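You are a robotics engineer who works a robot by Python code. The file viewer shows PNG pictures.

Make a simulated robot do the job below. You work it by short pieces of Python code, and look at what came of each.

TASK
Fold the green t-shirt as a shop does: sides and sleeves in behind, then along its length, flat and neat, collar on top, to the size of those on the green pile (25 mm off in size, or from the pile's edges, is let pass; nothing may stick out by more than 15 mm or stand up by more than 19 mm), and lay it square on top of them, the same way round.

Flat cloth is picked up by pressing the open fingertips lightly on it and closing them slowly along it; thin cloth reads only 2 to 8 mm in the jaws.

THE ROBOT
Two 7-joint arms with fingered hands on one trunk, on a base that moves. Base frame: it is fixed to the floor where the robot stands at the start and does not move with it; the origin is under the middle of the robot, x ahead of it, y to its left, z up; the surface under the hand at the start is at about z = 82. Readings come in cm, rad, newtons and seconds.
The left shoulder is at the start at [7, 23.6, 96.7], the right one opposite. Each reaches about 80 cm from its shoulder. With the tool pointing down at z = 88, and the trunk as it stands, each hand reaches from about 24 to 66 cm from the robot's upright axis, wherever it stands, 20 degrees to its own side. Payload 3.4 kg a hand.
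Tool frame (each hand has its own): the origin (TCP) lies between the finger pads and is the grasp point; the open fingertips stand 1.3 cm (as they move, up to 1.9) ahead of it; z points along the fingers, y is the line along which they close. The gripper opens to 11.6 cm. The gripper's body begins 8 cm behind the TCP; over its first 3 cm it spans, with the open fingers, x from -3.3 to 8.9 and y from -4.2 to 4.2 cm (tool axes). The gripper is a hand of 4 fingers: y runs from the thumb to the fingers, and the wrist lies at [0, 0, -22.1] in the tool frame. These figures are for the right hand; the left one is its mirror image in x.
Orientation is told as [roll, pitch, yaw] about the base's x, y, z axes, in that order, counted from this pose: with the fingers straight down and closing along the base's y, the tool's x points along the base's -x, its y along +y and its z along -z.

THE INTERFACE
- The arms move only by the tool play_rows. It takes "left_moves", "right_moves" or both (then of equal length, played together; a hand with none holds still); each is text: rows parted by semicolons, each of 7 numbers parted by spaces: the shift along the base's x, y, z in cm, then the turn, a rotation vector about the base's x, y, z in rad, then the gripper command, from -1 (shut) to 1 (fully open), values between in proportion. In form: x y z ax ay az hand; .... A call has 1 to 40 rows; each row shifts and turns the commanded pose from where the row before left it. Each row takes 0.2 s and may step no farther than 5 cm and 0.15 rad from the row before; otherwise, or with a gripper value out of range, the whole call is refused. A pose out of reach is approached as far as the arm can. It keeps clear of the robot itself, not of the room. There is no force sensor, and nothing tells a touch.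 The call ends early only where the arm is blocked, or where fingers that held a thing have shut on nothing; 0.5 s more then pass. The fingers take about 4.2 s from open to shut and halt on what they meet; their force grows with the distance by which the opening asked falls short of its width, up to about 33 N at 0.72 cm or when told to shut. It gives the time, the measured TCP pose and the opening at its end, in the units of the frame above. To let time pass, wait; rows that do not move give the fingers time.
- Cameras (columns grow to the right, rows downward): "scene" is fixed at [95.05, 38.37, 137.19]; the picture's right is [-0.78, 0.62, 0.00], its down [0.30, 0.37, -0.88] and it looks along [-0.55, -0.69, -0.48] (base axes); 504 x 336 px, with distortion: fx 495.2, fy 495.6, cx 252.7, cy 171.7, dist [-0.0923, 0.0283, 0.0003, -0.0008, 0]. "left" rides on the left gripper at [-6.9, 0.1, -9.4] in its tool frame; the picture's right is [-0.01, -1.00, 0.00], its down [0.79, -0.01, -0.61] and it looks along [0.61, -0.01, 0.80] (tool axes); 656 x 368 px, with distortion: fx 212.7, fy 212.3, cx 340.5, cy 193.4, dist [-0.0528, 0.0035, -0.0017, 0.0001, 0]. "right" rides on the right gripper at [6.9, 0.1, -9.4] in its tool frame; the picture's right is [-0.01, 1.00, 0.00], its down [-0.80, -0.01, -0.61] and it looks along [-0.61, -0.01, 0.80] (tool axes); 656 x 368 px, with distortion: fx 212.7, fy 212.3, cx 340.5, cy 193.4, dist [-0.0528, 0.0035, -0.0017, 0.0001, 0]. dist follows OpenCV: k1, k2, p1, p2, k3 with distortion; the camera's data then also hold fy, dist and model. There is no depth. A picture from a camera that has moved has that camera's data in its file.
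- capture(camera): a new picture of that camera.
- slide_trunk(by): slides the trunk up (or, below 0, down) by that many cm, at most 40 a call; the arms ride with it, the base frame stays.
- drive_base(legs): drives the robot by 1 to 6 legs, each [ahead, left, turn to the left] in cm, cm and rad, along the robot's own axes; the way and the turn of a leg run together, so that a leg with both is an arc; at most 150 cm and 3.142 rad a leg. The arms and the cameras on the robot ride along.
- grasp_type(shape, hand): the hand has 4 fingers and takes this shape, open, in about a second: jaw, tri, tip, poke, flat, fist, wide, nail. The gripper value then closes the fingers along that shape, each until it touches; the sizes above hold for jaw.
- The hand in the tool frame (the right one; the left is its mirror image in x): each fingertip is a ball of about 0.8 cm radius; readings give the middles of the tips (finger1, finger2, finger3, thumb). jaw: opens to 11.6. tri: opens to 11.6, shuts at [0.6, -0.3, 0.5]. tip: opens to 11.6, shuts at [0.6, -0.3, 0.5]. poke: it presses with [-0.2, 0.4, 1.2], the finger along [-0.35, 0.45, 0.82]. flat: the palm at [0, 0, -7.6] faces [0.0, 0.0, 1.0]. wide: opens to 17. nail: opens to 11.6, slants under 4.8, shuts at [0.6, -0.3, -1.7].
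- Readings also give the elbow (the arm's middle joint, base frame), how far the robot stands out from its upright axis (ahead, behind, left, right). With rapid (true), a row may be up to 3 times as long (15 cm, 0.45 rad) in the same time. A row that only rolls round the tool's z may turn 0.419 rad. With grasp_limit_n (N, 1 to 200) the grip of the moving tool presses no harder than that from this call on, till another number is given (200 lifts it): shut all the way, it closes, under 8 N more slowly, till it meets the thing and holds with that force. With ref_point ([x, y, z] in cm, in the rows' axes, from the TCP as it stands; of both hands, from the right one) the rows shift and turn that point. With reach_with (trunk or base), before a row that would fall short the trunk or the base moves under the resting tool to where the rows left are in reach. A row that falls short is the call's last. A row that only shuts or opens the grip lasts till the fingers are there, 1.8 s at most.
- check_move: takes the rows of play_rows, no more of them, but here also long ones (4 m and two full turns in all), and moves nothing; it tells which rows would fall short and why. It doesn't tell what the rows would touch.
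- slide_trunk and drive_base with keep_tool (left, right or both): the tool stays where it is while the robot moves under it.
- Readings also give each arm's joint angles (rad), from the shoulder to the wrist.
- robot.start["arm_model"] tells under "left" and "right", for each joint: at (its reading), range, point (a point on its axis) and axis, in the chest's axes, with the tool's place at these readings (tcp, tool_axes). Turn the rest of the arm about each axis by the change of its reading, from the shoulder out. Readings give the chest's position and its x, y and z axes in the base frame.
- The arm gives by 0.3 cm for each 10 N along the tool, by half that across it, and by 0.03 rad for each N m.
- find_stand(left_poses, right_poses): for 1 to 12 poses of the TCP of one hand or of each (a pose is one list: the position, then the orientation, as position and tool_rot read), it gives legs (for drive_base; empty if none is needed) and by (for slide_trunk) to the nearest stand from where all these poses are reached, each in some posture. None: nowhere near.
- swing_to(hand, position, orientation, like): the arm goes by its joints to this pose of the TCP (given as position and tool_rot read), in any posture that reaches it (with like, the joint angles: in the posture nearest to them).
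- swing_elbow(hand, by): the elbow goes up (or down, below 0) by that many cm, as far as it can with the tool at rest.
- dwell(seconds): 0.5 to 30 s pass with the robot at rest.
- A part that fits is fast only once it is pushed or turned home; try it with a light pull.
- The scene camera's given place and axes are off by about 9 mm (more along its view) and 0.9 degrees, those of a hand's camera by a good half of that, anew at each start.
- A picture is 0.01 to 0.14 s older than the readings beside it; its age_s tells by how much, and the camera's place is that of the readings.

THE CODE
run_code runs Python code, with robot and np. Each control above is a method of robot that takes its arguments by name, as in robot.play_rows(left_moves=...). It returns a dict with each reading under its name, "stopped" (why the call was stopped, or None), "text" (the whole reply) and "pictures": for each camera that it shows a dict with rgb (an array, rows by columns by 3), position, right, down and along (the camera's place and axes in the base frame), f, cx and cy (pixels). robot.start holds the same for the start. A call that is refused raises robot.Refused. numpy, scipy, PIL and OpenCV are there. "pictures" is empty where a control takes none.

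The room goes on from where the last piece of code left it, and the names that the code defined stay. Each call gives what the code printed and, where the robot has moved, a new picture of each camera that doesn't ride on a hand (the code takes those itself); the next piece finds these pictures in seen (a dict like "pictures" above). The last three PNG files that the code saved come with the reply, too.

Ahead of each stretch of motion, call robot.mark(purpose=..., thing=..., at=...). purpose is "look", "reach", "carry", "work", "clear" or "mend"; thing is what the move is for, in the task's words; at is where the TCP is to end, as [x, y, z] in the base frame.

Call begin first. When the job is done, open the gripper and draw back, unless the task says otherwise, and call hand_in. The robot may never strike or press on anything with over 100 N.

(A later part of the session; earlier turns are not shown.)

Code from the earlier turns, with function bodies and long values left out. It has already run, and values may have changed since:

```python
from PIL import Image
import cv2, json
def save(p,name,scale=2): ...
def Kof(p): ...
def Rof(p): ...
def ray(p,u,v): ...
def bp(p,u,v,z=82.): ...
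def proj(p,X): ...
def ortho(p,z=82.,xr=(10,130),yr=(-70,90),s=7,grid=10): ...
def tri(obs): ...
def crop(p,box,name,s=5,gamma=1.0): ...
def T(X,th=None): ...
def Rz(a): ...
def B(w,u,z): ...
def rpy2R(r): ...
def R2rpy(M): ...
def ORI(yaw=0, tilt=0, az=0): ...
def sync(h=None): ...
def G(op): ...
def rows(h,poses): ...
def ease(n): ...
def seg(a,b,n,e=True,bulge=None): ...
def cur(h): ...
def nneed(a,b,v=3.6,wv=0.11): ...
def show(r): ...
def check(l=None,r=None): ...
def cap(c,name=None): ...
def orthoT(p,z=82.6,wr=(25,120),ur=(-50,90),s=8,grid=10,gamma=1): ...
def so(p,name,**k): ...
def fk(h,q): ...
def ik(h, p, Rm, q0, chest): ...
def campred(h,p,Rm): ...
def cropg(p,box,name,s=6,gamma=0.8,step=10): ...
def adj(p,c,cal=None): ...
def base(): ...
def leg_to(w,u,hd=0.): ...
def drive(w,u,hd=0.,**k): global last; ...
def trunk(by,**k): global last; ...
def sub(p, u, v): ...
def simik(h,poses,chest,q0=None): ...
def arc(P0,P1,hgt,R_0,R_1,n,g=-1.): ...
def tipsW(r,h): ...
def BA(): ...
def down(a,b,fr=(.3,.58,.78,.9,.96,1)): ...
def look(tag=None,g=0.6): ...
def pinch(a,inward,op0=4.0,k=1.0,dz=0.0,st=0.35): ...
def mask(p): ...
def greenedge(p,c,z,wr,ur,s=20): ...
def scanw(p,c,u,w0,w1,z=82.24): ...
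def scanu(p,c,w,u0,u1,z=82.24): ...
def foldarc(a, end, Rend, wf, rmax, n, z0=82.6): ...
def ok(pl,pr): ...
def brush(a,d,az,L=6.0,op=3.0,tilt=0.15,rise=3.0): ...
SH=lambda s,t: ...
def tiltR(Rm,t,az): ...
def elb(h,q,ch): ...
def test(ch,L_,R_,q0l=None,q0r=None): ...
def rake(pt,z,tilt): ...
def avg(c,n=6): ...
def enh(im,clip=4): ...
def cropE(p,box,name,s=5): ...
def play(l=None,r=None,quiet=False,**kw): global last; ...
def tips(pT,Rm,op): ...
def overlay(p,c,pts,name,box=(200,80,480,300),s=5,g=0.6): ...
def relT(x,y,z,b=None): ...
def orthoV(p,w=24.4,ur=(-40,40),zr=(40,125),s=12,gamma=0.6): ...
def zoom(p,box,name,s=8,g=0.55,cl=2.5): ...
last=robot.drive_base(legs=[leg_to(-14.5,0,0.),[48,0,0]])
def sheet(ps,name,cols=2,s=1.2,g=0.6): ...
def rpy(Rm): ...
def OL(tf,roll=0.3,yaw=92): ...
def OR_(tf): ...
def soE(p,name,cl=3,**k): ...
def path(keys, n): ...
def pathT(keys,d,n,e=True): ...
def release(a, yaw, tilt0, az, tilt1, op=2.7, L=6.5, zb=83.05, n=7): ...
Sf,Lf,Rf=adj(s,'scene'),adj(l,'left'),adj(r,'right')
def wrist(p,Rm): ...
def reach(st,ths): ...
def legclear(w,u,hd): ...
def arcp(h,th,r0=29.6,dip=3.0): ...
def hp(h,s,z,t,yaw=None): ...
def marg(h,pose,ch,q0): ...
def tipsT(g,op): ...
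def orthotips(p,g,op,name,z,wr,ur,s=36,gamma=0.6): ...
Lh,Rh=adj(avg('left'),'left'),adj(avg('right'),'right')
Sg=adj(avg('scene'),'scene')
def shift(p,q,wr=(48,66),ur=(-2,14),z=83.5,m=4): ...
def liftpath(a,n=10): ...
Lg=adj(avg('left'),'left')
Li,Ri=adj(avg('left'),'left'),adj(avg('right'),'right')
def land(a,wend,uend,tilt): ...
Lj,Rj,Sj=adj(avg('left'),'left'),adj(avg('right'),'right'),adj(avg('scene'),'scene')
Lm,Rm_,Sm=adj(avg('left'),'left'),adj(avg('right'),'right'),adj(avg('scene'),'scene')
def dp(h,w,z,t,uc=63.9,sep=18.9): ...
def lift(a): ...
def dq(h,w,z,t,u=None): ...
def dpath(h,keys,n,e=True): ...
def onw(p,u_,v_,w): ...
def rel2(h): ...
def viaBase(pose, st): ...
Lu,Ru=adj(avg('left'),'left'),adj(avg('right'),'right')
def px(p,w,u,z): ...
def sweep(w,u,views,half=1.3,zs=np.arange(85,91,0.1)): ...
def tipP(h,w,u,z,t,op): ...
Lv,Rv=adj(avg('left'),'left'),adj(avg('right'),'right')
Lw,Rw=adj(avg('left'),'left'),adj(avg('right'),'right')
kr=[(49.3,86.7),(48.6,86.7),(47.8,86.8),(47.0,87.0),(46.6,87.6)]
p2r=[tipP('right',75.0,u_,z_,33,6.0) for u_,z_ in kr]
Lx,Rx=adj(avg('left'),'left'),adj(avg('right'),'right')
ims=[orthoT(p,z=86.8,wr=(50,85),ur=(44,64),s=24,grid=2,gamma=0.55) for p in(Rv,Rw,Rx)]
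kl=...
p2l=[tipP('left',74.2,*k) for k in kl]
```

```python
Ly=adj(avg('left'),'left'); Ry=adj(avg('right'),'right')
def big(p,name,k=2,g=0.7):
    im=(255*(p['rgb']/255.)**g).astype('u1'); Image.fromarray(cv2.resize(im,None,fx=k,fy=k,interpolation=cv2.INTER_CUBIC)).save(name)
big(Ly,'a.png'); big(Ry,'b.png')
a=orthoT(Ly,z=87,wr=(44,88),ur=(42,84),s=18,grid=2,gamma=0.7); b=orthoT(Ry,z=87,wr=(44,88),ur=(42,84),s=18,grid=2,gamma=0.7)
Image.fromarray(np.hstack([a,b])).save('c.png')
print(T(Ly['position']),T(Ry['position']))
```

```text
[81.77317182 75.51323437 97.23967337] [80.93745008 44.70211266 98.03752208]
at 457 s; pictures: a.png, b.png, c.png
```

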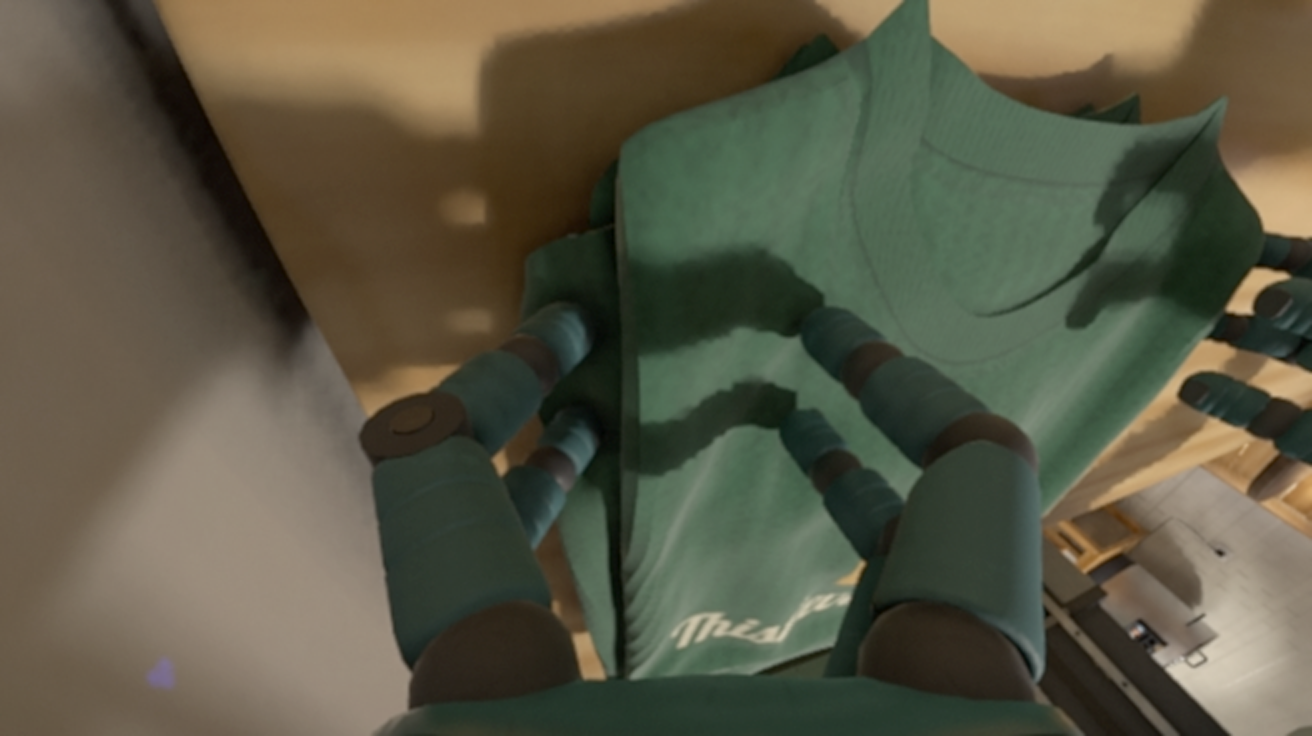

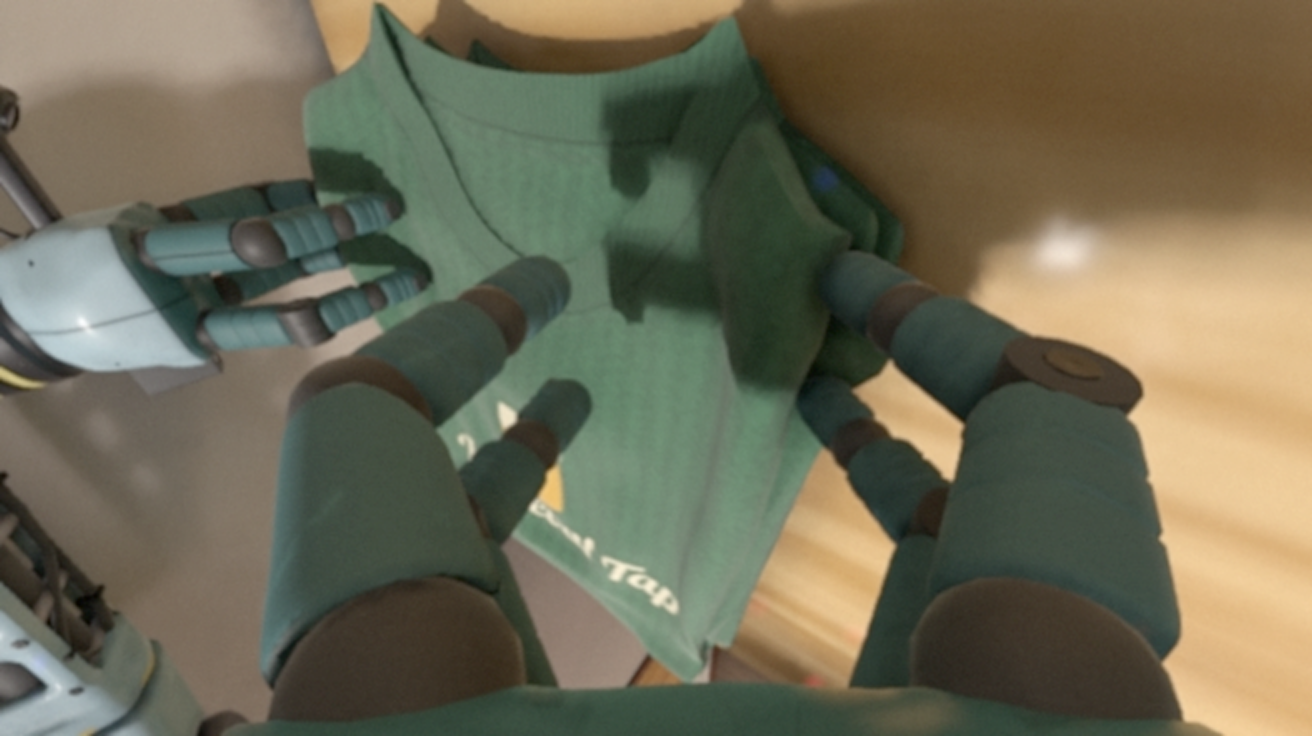

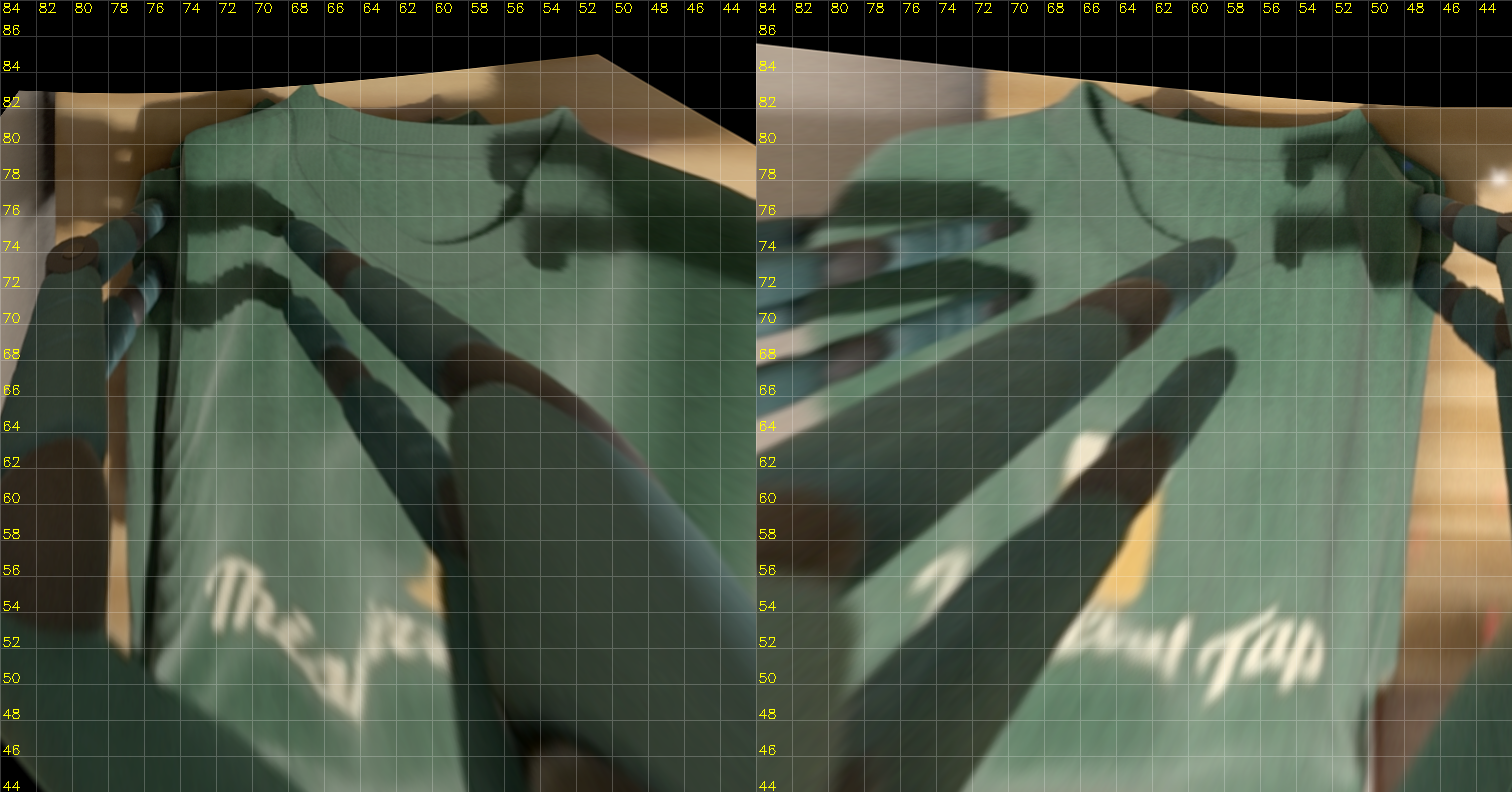

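```python
names=[k for k,v in list(globals().items()) if isinstance(v,dict) and 'rgb' in v]
for k in names:
    p=globals()[k]; print(k,p['rgb'].shape[:2],T(np.array(p['position'])).round(0),end=' | ')
import os,glob,time
print()
for f in sorted(glob.glob('*.png'),key=os.path.getmtime): print(f,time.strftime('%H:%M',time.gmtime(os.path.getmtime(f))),end=' ; ')
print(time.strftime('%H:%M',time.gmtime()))
```

```text
r (368, 656) [82. 44. 98.] | S (336, 504) [ 82.  61. 137.] | L (368, 656) [ 91.  29. 160.] | R (368, 656) [ 95. -30. 151.] | L1 (368, 656) [ 52.  52. 125.] | S1 (336, 504) [ 82.  61. 137.] | R1 (368, 656) [ 36. -22. 122.] | R2 (368, 656) [ 29. -42. 122.] | L2 (368, 656) [ 64.  24. 125.] | S2 (336, 504) [ 82.  61. 137.] | l0 (368, 656) [ 85. -34.  98.] | L3 (368, 656) [ 78.  33. 125.] | R3 (368, 656) [ 44. -34. 122.] | L4 (368, 656) [38. 18. 98.] | R4 (368, 656) [ 52. -41.  98.] | S4 (336, 504) [ 82.  61. 137.] | L5 (368, 656) [38. 18. 93.] | R5 (368, 656) [ 52. -41.  93.] | L6 (368, 656) [40. 19. 93.] | R6 (368, 656) [ 54. -41.  93.] | la (368, 656) [44. 15. 93.] | ra (368, 656) [ 58. -41.  93.] | L7 (368, 656) [42. 19. 98.] | R7 (368, 656) [ 55. -41.  96.] | S7 (336, 504) [ 82.  61. 137.] | R8 (368, 656) [ 55. -40.  93.] | S8 (336, 504) [ 82.  61. 137.] | L8 (368, 656) [42. 19. 98.] | qs (336, 504) [ 83.  62. 137.] | L9 (368, 656) [ 40.  20. 106.] | R9 (368, 656) [ 50. -40.  98.] | S9 (336, 504) [ 82.  61. 137.] | L10 (368, 656) [75. 18. 94.] | R10 (368, 656) [ 56. -40.  94.] | S10 (336, 504) [ 82.  61. 137.] | L11 (368, 656) [79. 15. 97.] | R11 (368, 656) [ 63. -41.  97.] | S11 (336, 504) [ 82.  61. 137.] | L12 (368, 656) [ 79.  16. 106.] | R12 (368, 656) [ 63. -41. 106.] | S12 (336, 504) [ 82.  61. 137.] | Rr (368, 656) [46. 60. 95.] | L13 (368, 656) [101.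   6. 106.] | R13 (368, 656) [ 87. -42. 103.] | L14 (368, 656) [104.  17.  93.] | R14 (368, 656) [ 87. -42.  93.] | S14 (336, 504) [ 82.  61. 137.] | L15 (368, 656) [103.  18.  93.] | R15 (368, 656) [ 85. -42.  93.] | S15 (336, 504) [ 82.  61. 137.] | L16 (368, 656) [ 85.  19. 106.] | R16 (368, 656) [ 80. -41.  97.] | S16 (336, 504) [ 82.  61. 137.] | L17 (368, 656) [66. 20. 94.] | R17 (368, 656) [ 76. -41.  94.] | S17 (336, 504) [ 82.  61. 137.] | L18 (368, 656) [ 70.  28. 103.] | R18 (368, 656) [ 71. -40. 103.] | S18 (336, 504) [ 82.  61. 137.] | L19 (368, 656) [ 84. -34.  98.] | R19 (368, 656) [ 52. -33.  98.] | S19 (336, 504) [ 82.  61. 137.] | s (336, 504) [ 82.  61. 137.] | l (368, 656) [81. 75. 97.] | L20 (368, 656) [ 84. -34.  98.] | R20 (368, 656) [ 52. -33.  98.] | S20 (336, 504) [ 82.  61. 137.] | L21 (368, 656) [ 84.  -1. 114.] | R21 (368, 656) [ 53. -30. 106.] | S21 (336, 504) [ 82.  61. 137.] | l1 (368, 656) [47. 17. 95.] | r1 (368, 656) [ 54. -30. 106.] | L22 (368, 656) [ 71. -16.  94.] | R22 (368, 656) [ 53. -30. 106.] | S22 (336, 504) [ 82.  61. 137.] | L23 (368, 656) [ 75. -10. 106.] | R23 (368, 656) [ 53. -30. 106.] | S23 (336, 504) [ 82.  61. 137.] | L24 (368, 656) [ 92. -10.  98.] | R24 (368, 656) [ 53. -30. 106.] | S24 (336, 504) [ 82.  61. 137.] | L25 (368, 656) [ 92.  -8. 100.] | R25 (368, 656) [ 53. -30. 106.] | S25 (336, 504) [ 82.  61. 137.] | L26 (368, 656) [ 96.  -0. 105.] | R26 (368, 656) [ 53. -30. 106.] | S26 (336, 504) [ 82.  61. 137.] | L27 (368, 656) [104.  17. 113.] | R27 (368, 656) [ 53. -30. 106.] | S27 (336, 504) [ 82.  61. 137.] | L28 (368, 656) [90. 42. 96.] | R28 (368, 656) [ 77. -23. 109.] | S28 (336, 504) [ 82.  61. 137.] | r_ (368, 656) [ 77. -22. 109.] | L29 (368, 656) [ 89.  26. 113.] | R29 (368, 656) [ 77. -23. 109.] | S29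 (336, 504) [ 82.  61. 137.] | l9 (368, 656) [ 89.  27. 114.] | l8 (368, 656) [90. 43. 96.] | r9 (368, 656) [ 77. -22. 109.] | L30 (368, 656) [ 84.  23. 100.] | R30 (368, 656) [89. -2. 98.] | S30 (336, 504) [ 82.  61. 137.] | La (368, 656) [ 70.  16. 111.] | Ra (368, 656) [ 67. -41.  97.] | Sa (336, 504) [ 83.  62. 137.] | La2 (368, 656) [ 25.  14. 121.] | La3 (368, 656) [ 27.   3. 121.] | Lp (368, 656) [ 81.  82. 121.] | Rp (368, 656) [ 81.  61. 121.] | S_ (336, 504) [ 82.  61. 137.] | Lnf (368, 656) [72. 12. 99.] | Rnf (368, 656) [ 51. -40.  99.] | Snf (336, 504) [ 83.  62. 137.] | sa (336, 504) [ 83.  62. 137.] | l1a (368, 656) [46. 18. 95.] | l2 (368, 656) [45. 15. 93.] | Sf (336, 504) [ 83.  62. 137.] | Lf (368, 656) [ 40.  11. 100.] | Rf (368, 656) [ 53. -41.  99.] | Lh (368, 656) [ 72. -33.  99.] | Rh (368, 656) [ 49. -33.  99.] | Sg (336, 504) [ 83.  62. 137.] | Lg (368, 656) [ 73. -27. 110.] | Li (368, 656) [ 75.   4. 110.] | Ri (368, 656) [ 52.   5. 109.] | Lj (368, 656) [77. 21. 95.] | Rj (368, 656) [54. 22. 95.] | Sj (336, 504) [ 83.  62. 137.] | Lk (368, 656) [ 77.  26. 101.] | Rk (368, 656) [ 54.  27. 100.] | Lm (368, 656) [ 73.  -5. 101.] | Rm_ (368, 656) [ 53.  -4. 100.] | Sm (336, 504) [ 83.  62. 137.] | Ln (368, 656) [ 74.   8. 124.] | Rn (368, 656) [ 54.   8. 124.] | Sn (336, 504) [ 83.  62. 137.] | L1a (368, 656) [ 53.  53. 126.] | Lq (368, 656) [ 70.  81. 115.] | Rq (368, 656) [ 71.  60. 115.] | Lr (368, 656) [46. 81. 95.] | Ls (368, 656) [ 41.  81. 108.] | Rs (368, 656) [ 41.  60. 107.] | Lt (368, 656) [ 65.  75. 106.] | Rt (368, 656) [ 65.  47. 105.] | Lu (368, 656) [ 82.  76. 106.] | Ru (368, 656) [ 80.  47. 105.] | Lv (368, 656) [82. 77. 98.] | Rv (368, 656) [81. 45. 97.] | Lw (368, 656) [82. 76. 98.] | Rw (368, 656) [81. 48. 97.] | Lx (368, 656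) [82. 77. 99.] | Rx (368, 656) [81. 45. 98.] | Ly (368, 656) [82. 76. 97.] | Ry (368, 656) [81. 45. 98.] | 
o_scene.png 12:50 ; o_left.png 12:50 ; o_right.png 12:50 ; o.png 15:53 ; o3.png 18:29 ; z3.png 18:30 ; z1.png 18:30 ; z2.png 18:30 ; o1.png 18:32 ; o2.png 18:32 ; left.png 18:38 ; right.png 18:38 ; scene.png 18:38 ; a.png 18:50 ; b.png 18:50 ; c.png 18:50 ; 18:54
at 457 s; pictures: none, as the robot has not moved
```

```python
ims=[orthoT(p,z=83,wr=(40,95),ur=(-45,35),s=10,grid=5,gamma=0.7) for p in (Sf,Sg,Sj,Sm)]
Image.fromarray(np.vstack([np.hstack(ims[:2]),np.hstack(ims[2:])])).save('a.png')
a=orthoT(Lu,z=87,wr=(44,88),ur=(42,84),s=18,grid=2,gamma=0.7); b=orthoT(Ru,z=87,wr=(44,88),ur=(42,84),s=18,grid=2,gamma=0.7)
Image.fromarray(np.hstack([a,b])).save('b.png')
ims=[(255*(p['rgb']/255.)**0.7).astype('u1') for p in (Lh,Rh,Lg,Li,Ri,Lj)]
Image.fromarray(np.vstack([np.hstack(ims[:2]),np.hstack(ims[2:4]),np.hstack(ims[4:])])).save('c.png')
```

```text
at 457 s; pictures: a.png, b.png, c.png
```

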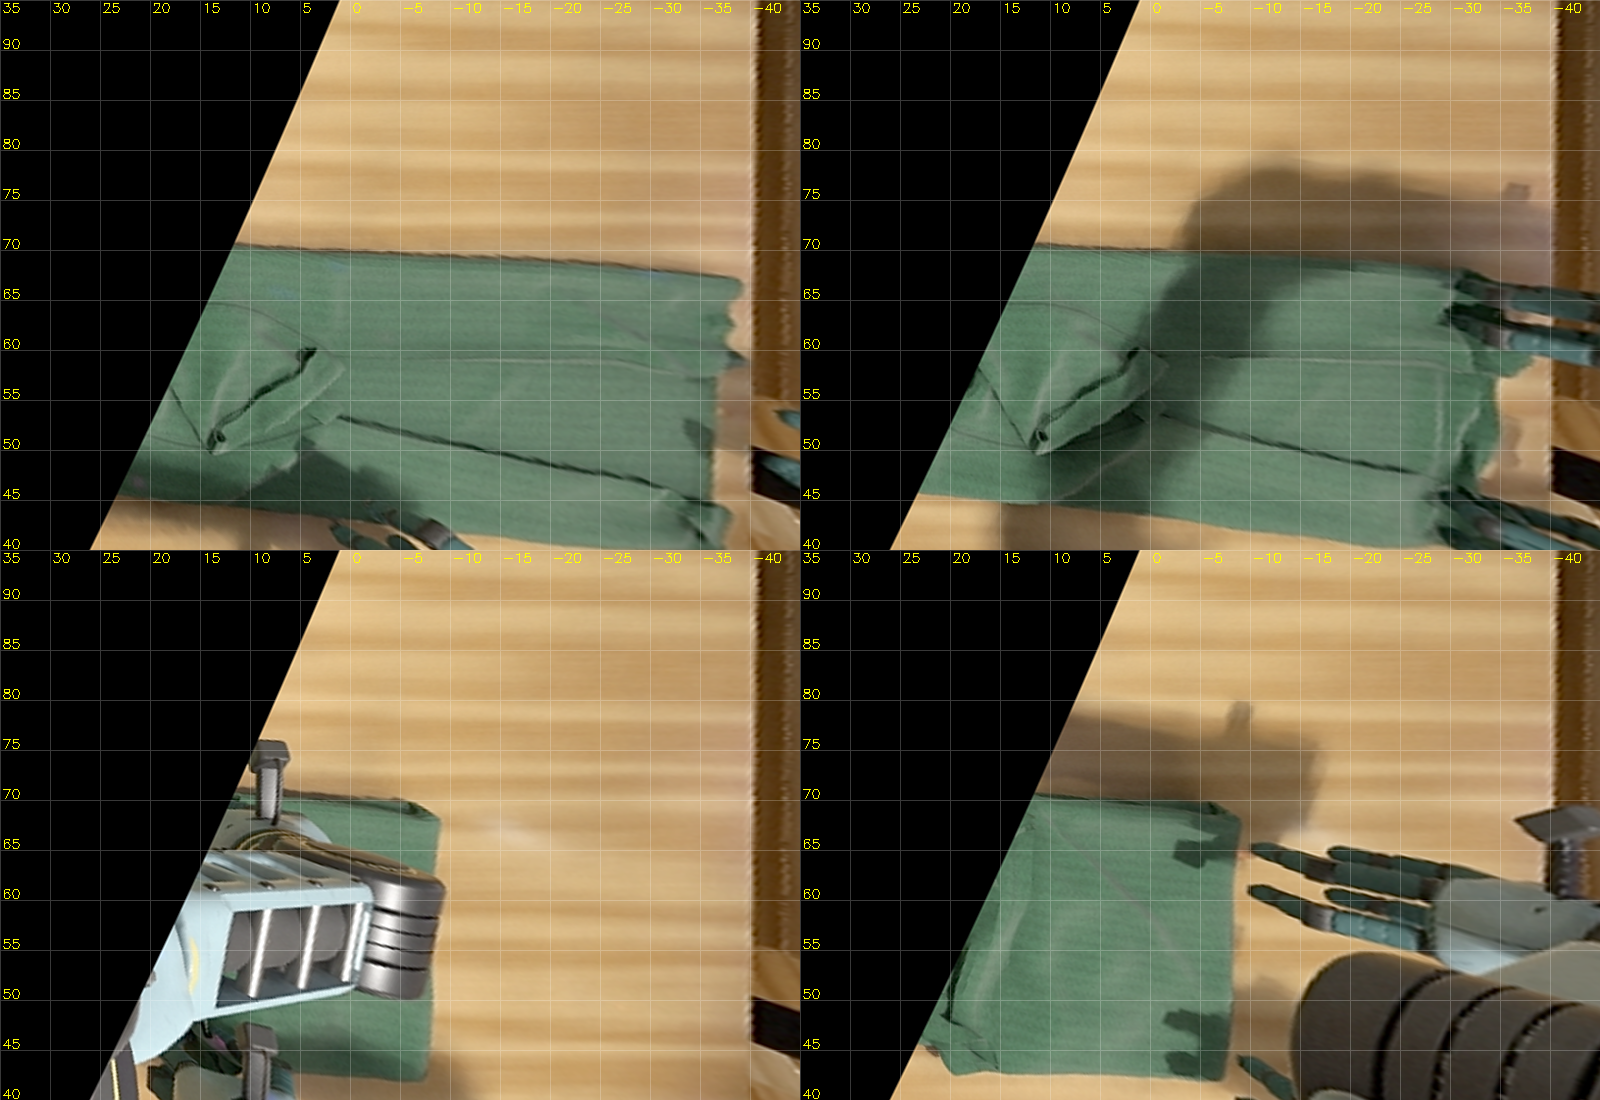

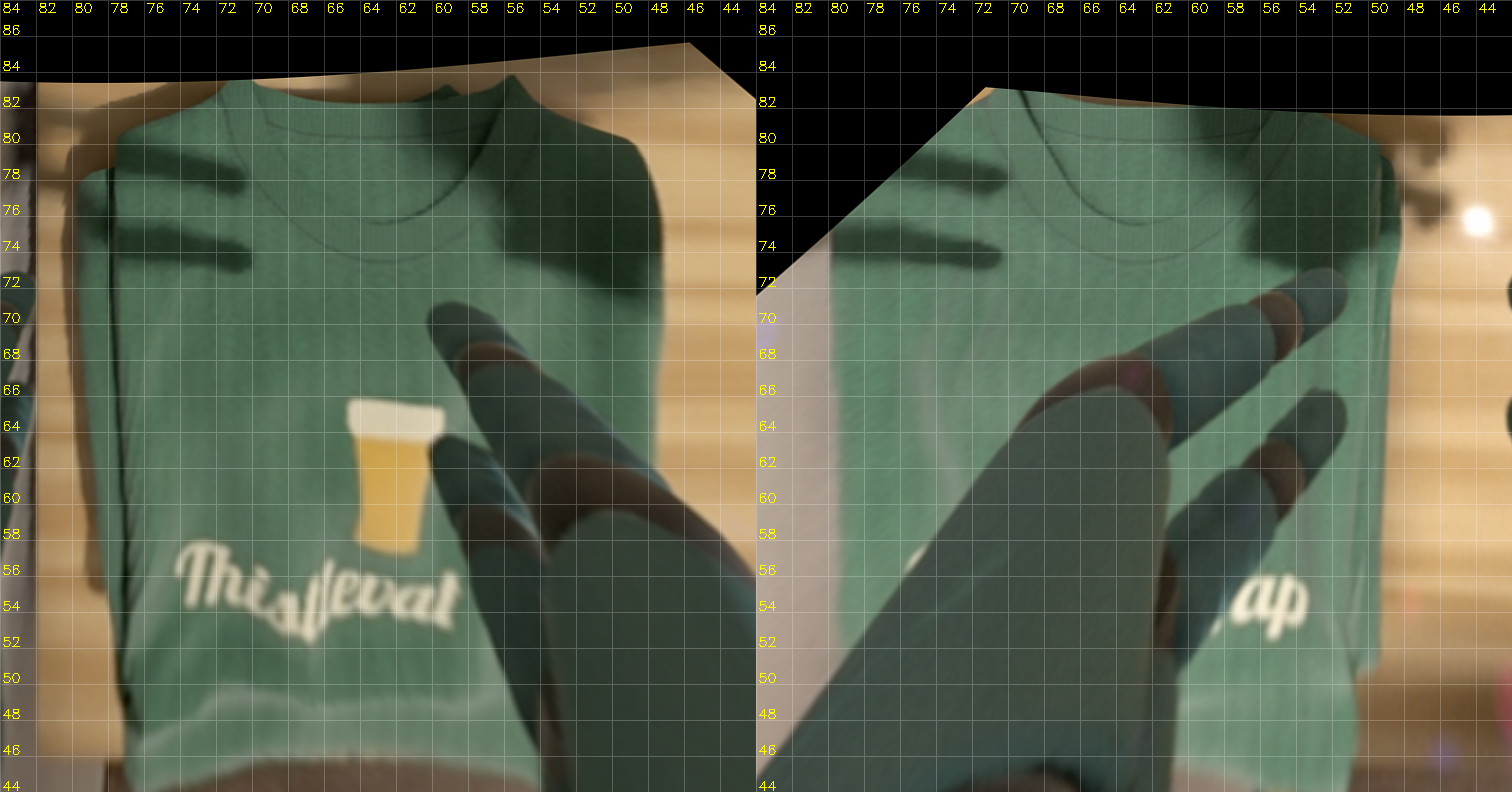

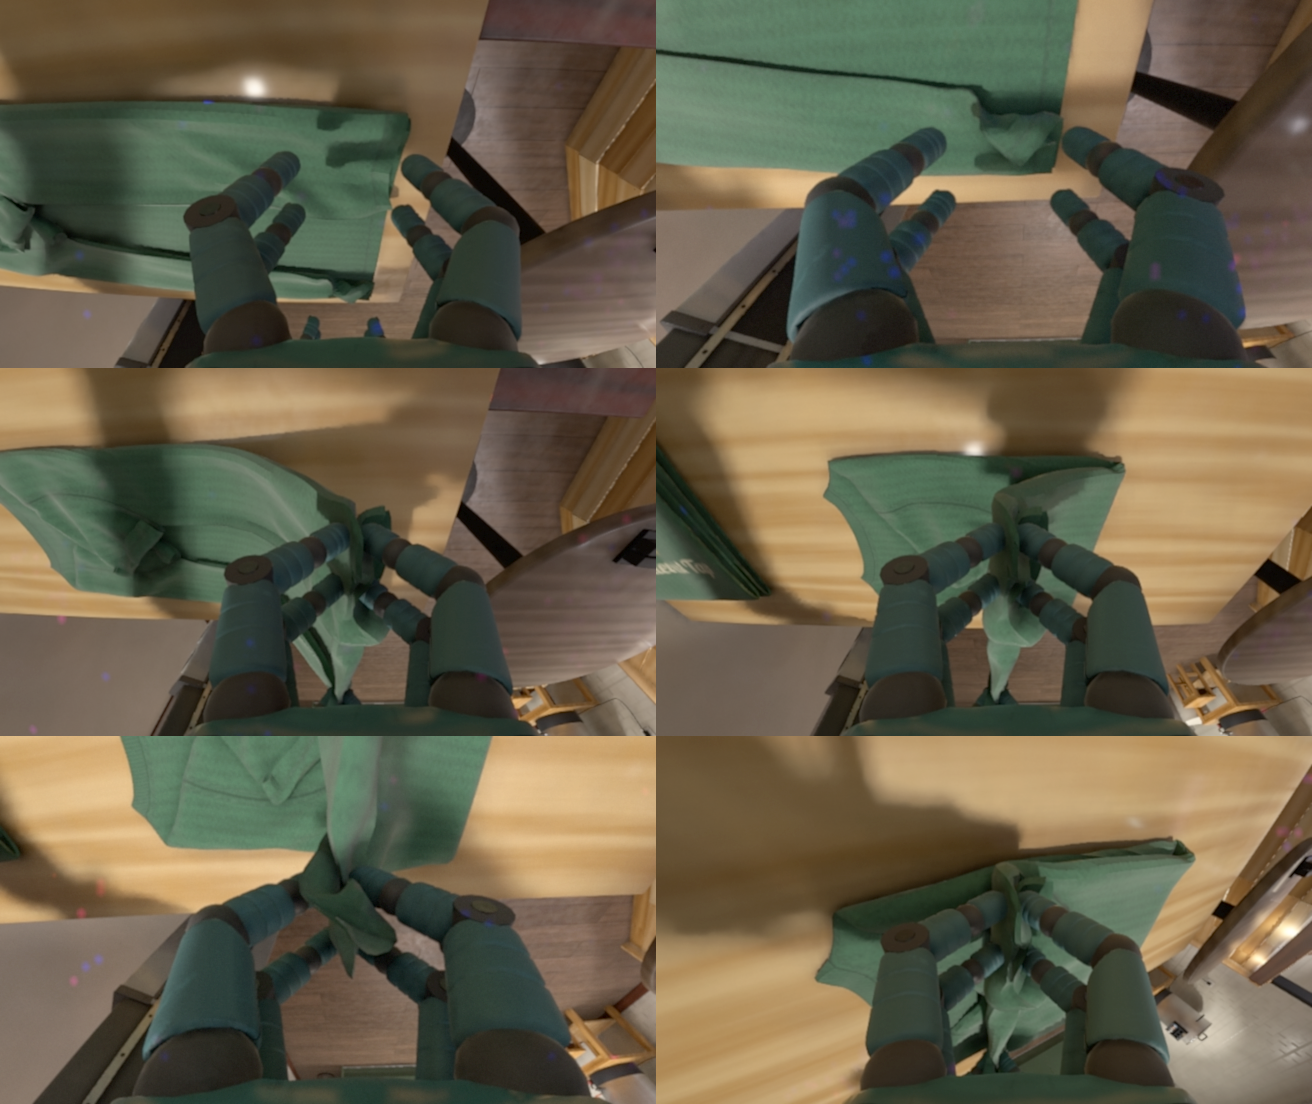

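```python
a=cur('right'); up=tipP('right',75,47.0,90.0,33,5); ov=tipP('right',75.3,53,90.0,30,2.2); pin=tipP('right',75.3,53,86.7,30,2.0)
Rr_=seg(a,up,2,e=False)+seg(up,ov,4,e=False)+seg(ov,pin,5)
l0_=cur('left'); l1_=tipP('left',74.2,75.1,87.1,18,5.5); l2_=tipP('left',74.2,72.6,87.1,19,5.5)
Ll_=[l0_]*(len(Rr_)-2)+seg(l0_,l1_,2)+[l1_]+seg(l1_,l2_,8)
Rr_=Rr_+[pin]*(len(Ll_)-len(Rr_))
print(len(Ll_),ok(Ll_,Rr_))
```

```text
20 None
at 457 s; pictures: scene
```

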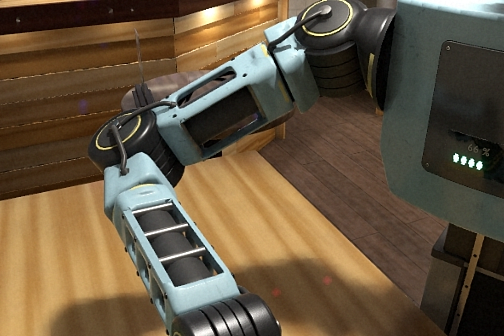

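```python
r=robot.check_move(left_moves=rows('left',Ll_),right_moves=rows('right',Rr_)); print(r['text'][:600])
```

```text
every row is in reach
left fingertips at the last pose, as now bent (base frame): [[91.7, 51.5, 87.2], [88.0, 52.6, 87.2], [86.3, 45.9, 89.5], [90.0, 44.9, 89.5]]
right fingertips at the last pose, as now bent (base frame): [[87.4, 30.5, 85.8], [83.8, 31.5, 85.8], [85.4, 37.8, 89.6], [89.0, 36.9, 89.7]]
at 457 s; pictures: scene
```

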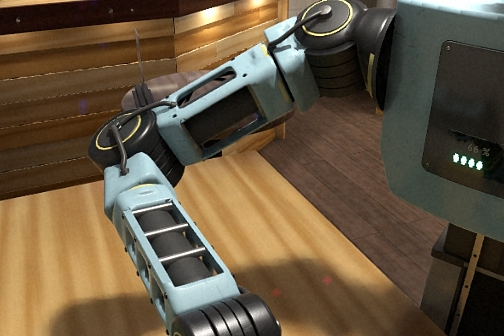

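```python
up=tipP('right',75,47.0,90.4,33,5); ov=tipP('right',75.3,53,90.3,30,2.2)
Rr_=seg(a,up,2,e=False)+seg(up,ov,4,e=False,bulge=(0,0,0.6))+seg(ov,pin,5); Rr_=Rr_+[pin]*(len(Ll_)-len(Rr_))
robot.mark(purpose='mend',thing='green t-shirt: lower left flap that sticks out',at=list(map(float,l2_[0])))
res=play(Ll_,Rr_)
Lz=adj(avg('left'),'left'); Rz_=adj(avg('right'),'right')
big(Lz,'a.png'); big(Rz_,'b.png')
def pair(L_,R_,name='c.png',z=86.6,wr=(44,88),ur=(42,84),s=18):
    Image.fromarray(np.hstack([orthoT(p,z=z,wr=wr,ur=ur,s=s,grid=2,gamma=0.6) for p in (L_,R_)])).save(name)
pair(Ly,Lz,wr=(58,84),ur=(60,84),s=30)
```

```text
t 461.2 stopped None base [38.59, 20.21, 0.244] chest z 122.77
  left T [74.   69.46 88.92] cmd [74.2  69.41 88.73] rot [-0.323, -0.003, -0.251] open 5.41 q [1.232, 0.489, -1.382, 1.019, -1.513, 1.433, -1.593] elb [ 44.  74. 115.]
  right T [75.16 54.4  88.46] cmd [75.3  54.31 88.03] rot [-0.525, -0.002, 2.89] open 2.09 q [1.007, 0.513, -1.36, 1.689, -2.096, 1.021, 0.066] elb [ 74.  13. 110.]
at 461 s; pictures: scene, a.png, b.png, c.png
```

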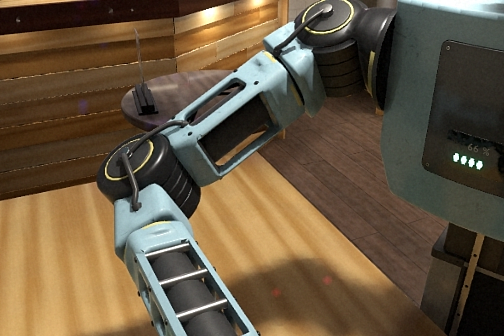

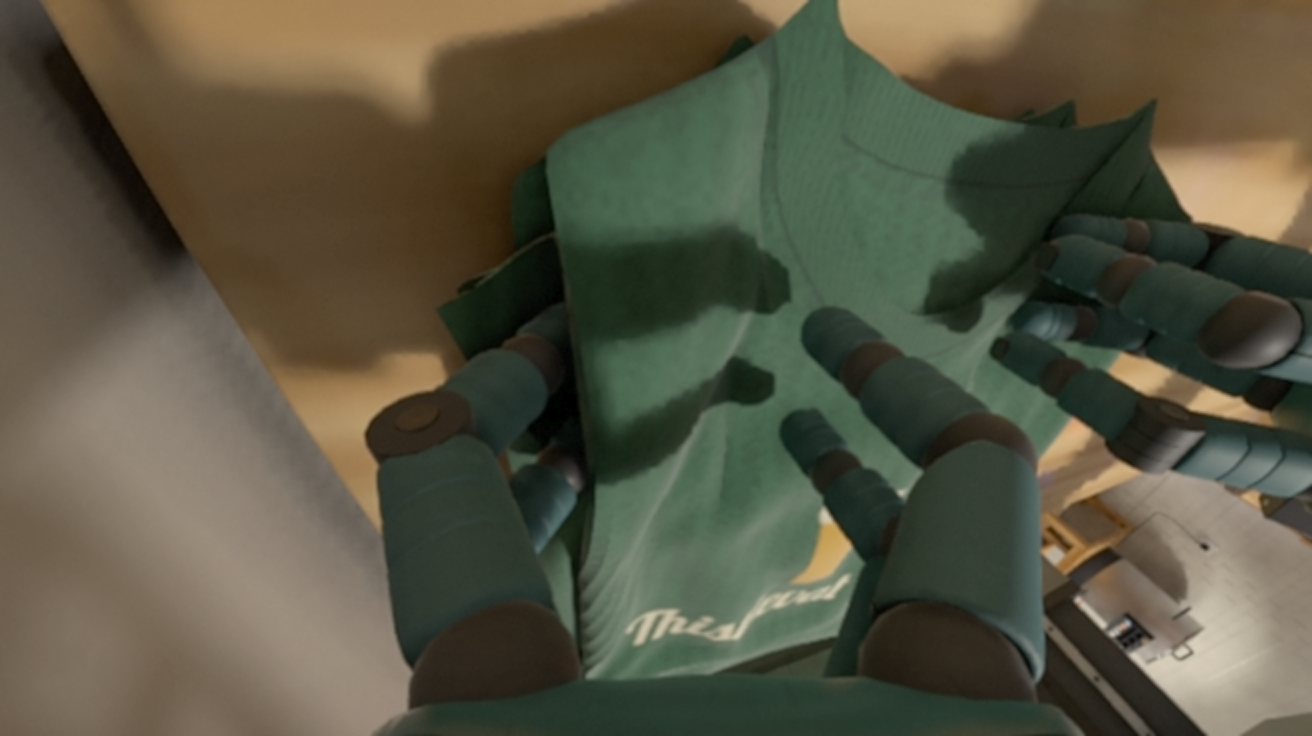

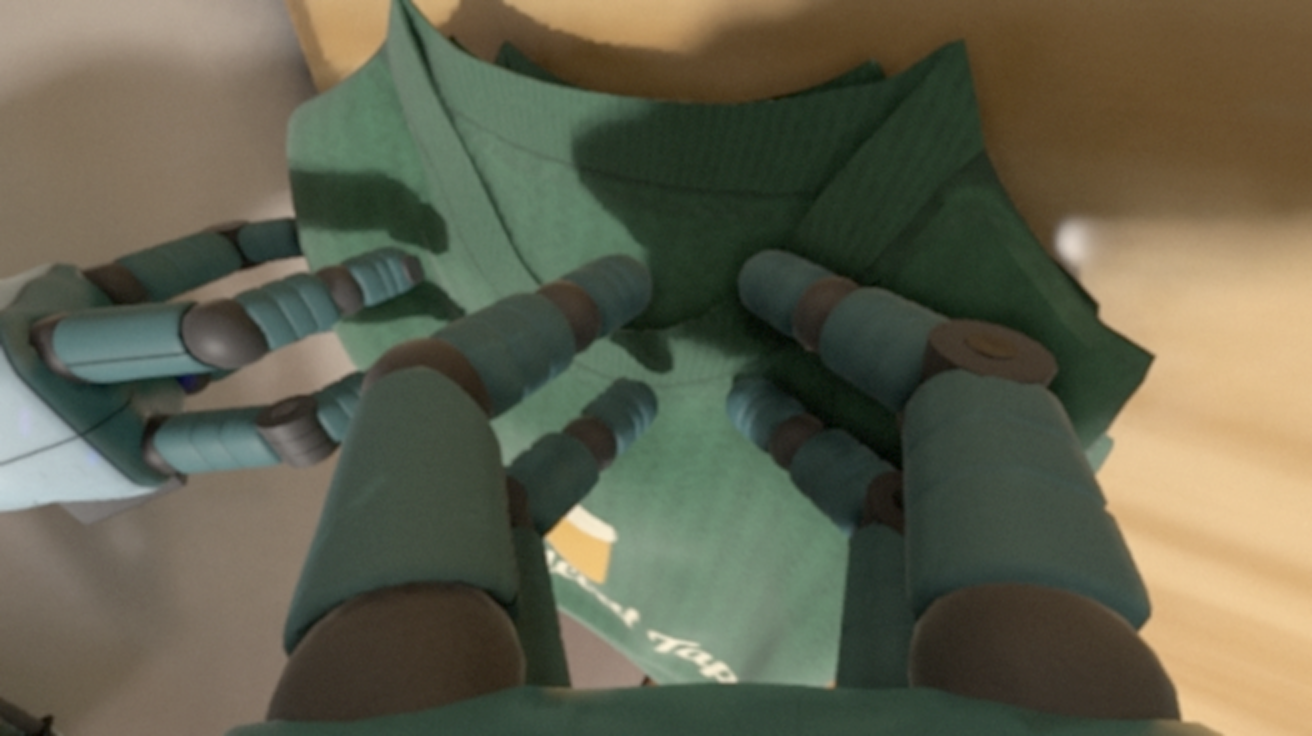

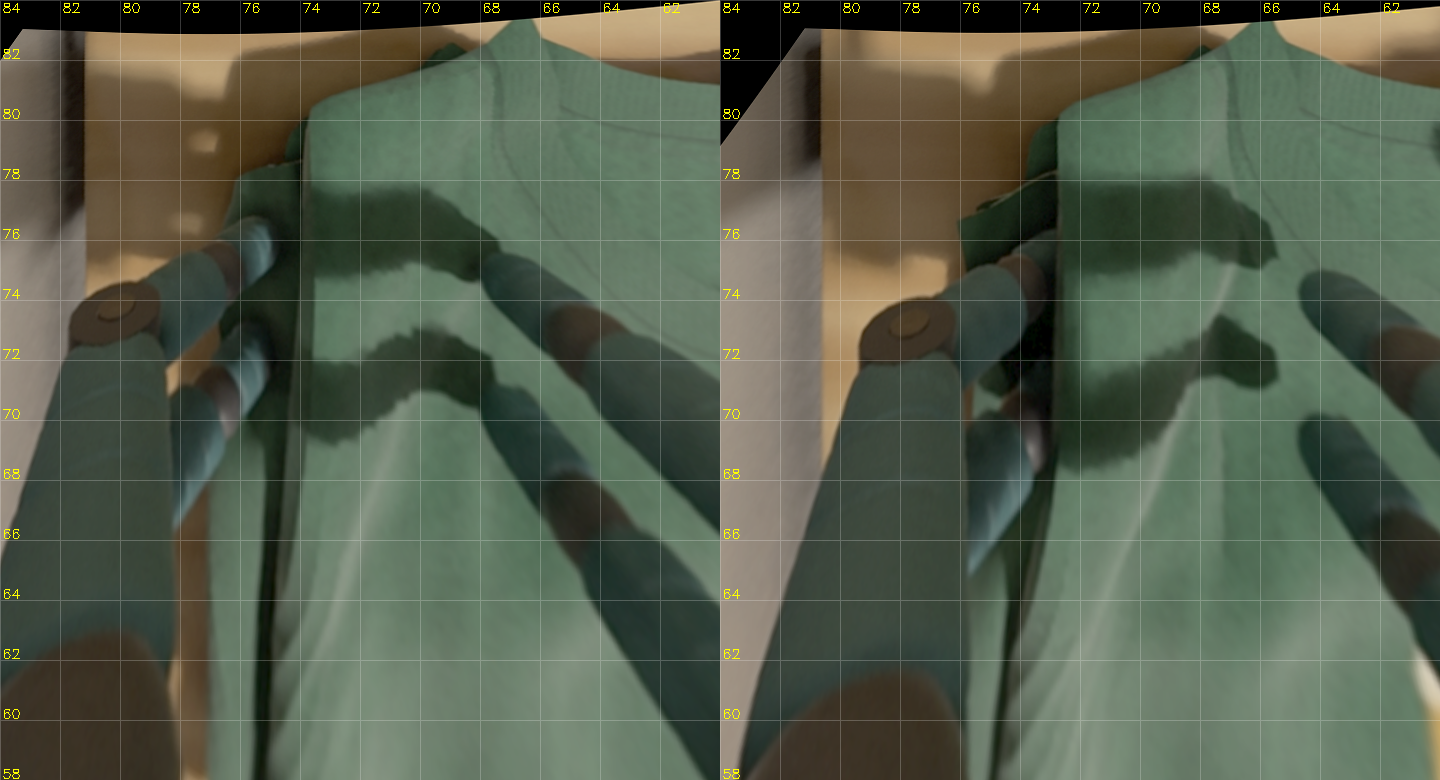

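```python
def cr(p,x0,y0,x1,y1,k=5,g=0.5):
    im=(255*(p['rgb'][y0:y1,x0:x1]/255.)**g).astype('u1'); im=cv2.resize(im,None,fx=k,fy=k,interpolation=cv2.INTER_CUBIC)
    for x in range((x0//20+1)*20,x1,20): cv2.line(im,(int((x-x0+.5)*k),0),(int((x-x0+.5)*k),6),(255,255,0),1); cv2.putText(im,str(x),(int((x-x0+.5)*k)-10,18),0,0.4,(255,255,0),1)
    for y in range((y0//20+1)*20,y1,20): cv2.line(im,(0,int((y-y0+.5)*k)),(6,int((y-y0+.5)*k)),(255,255,0),1); cv2.putText(im,str(y),(8,int((y-y0+.5)*k)+4),0,0.4,(255,255,0),1)
    return im
Image.fromarray(np.vstack([cr(p,200,0,620,110,k=4) for p in (Lx,Ly,Lz)])).save('a.png')
Image.fromarray(np.vstack([cr(p,170,0,590,200,k=3) for p in (Rx,Ry)])).save('b.png')
Image.fromarray(cr(Rz_,170,0,590,260,k=3)).save('c.png')
```

```text
at 461 s; pictures: a.png, b.png, c.png
```

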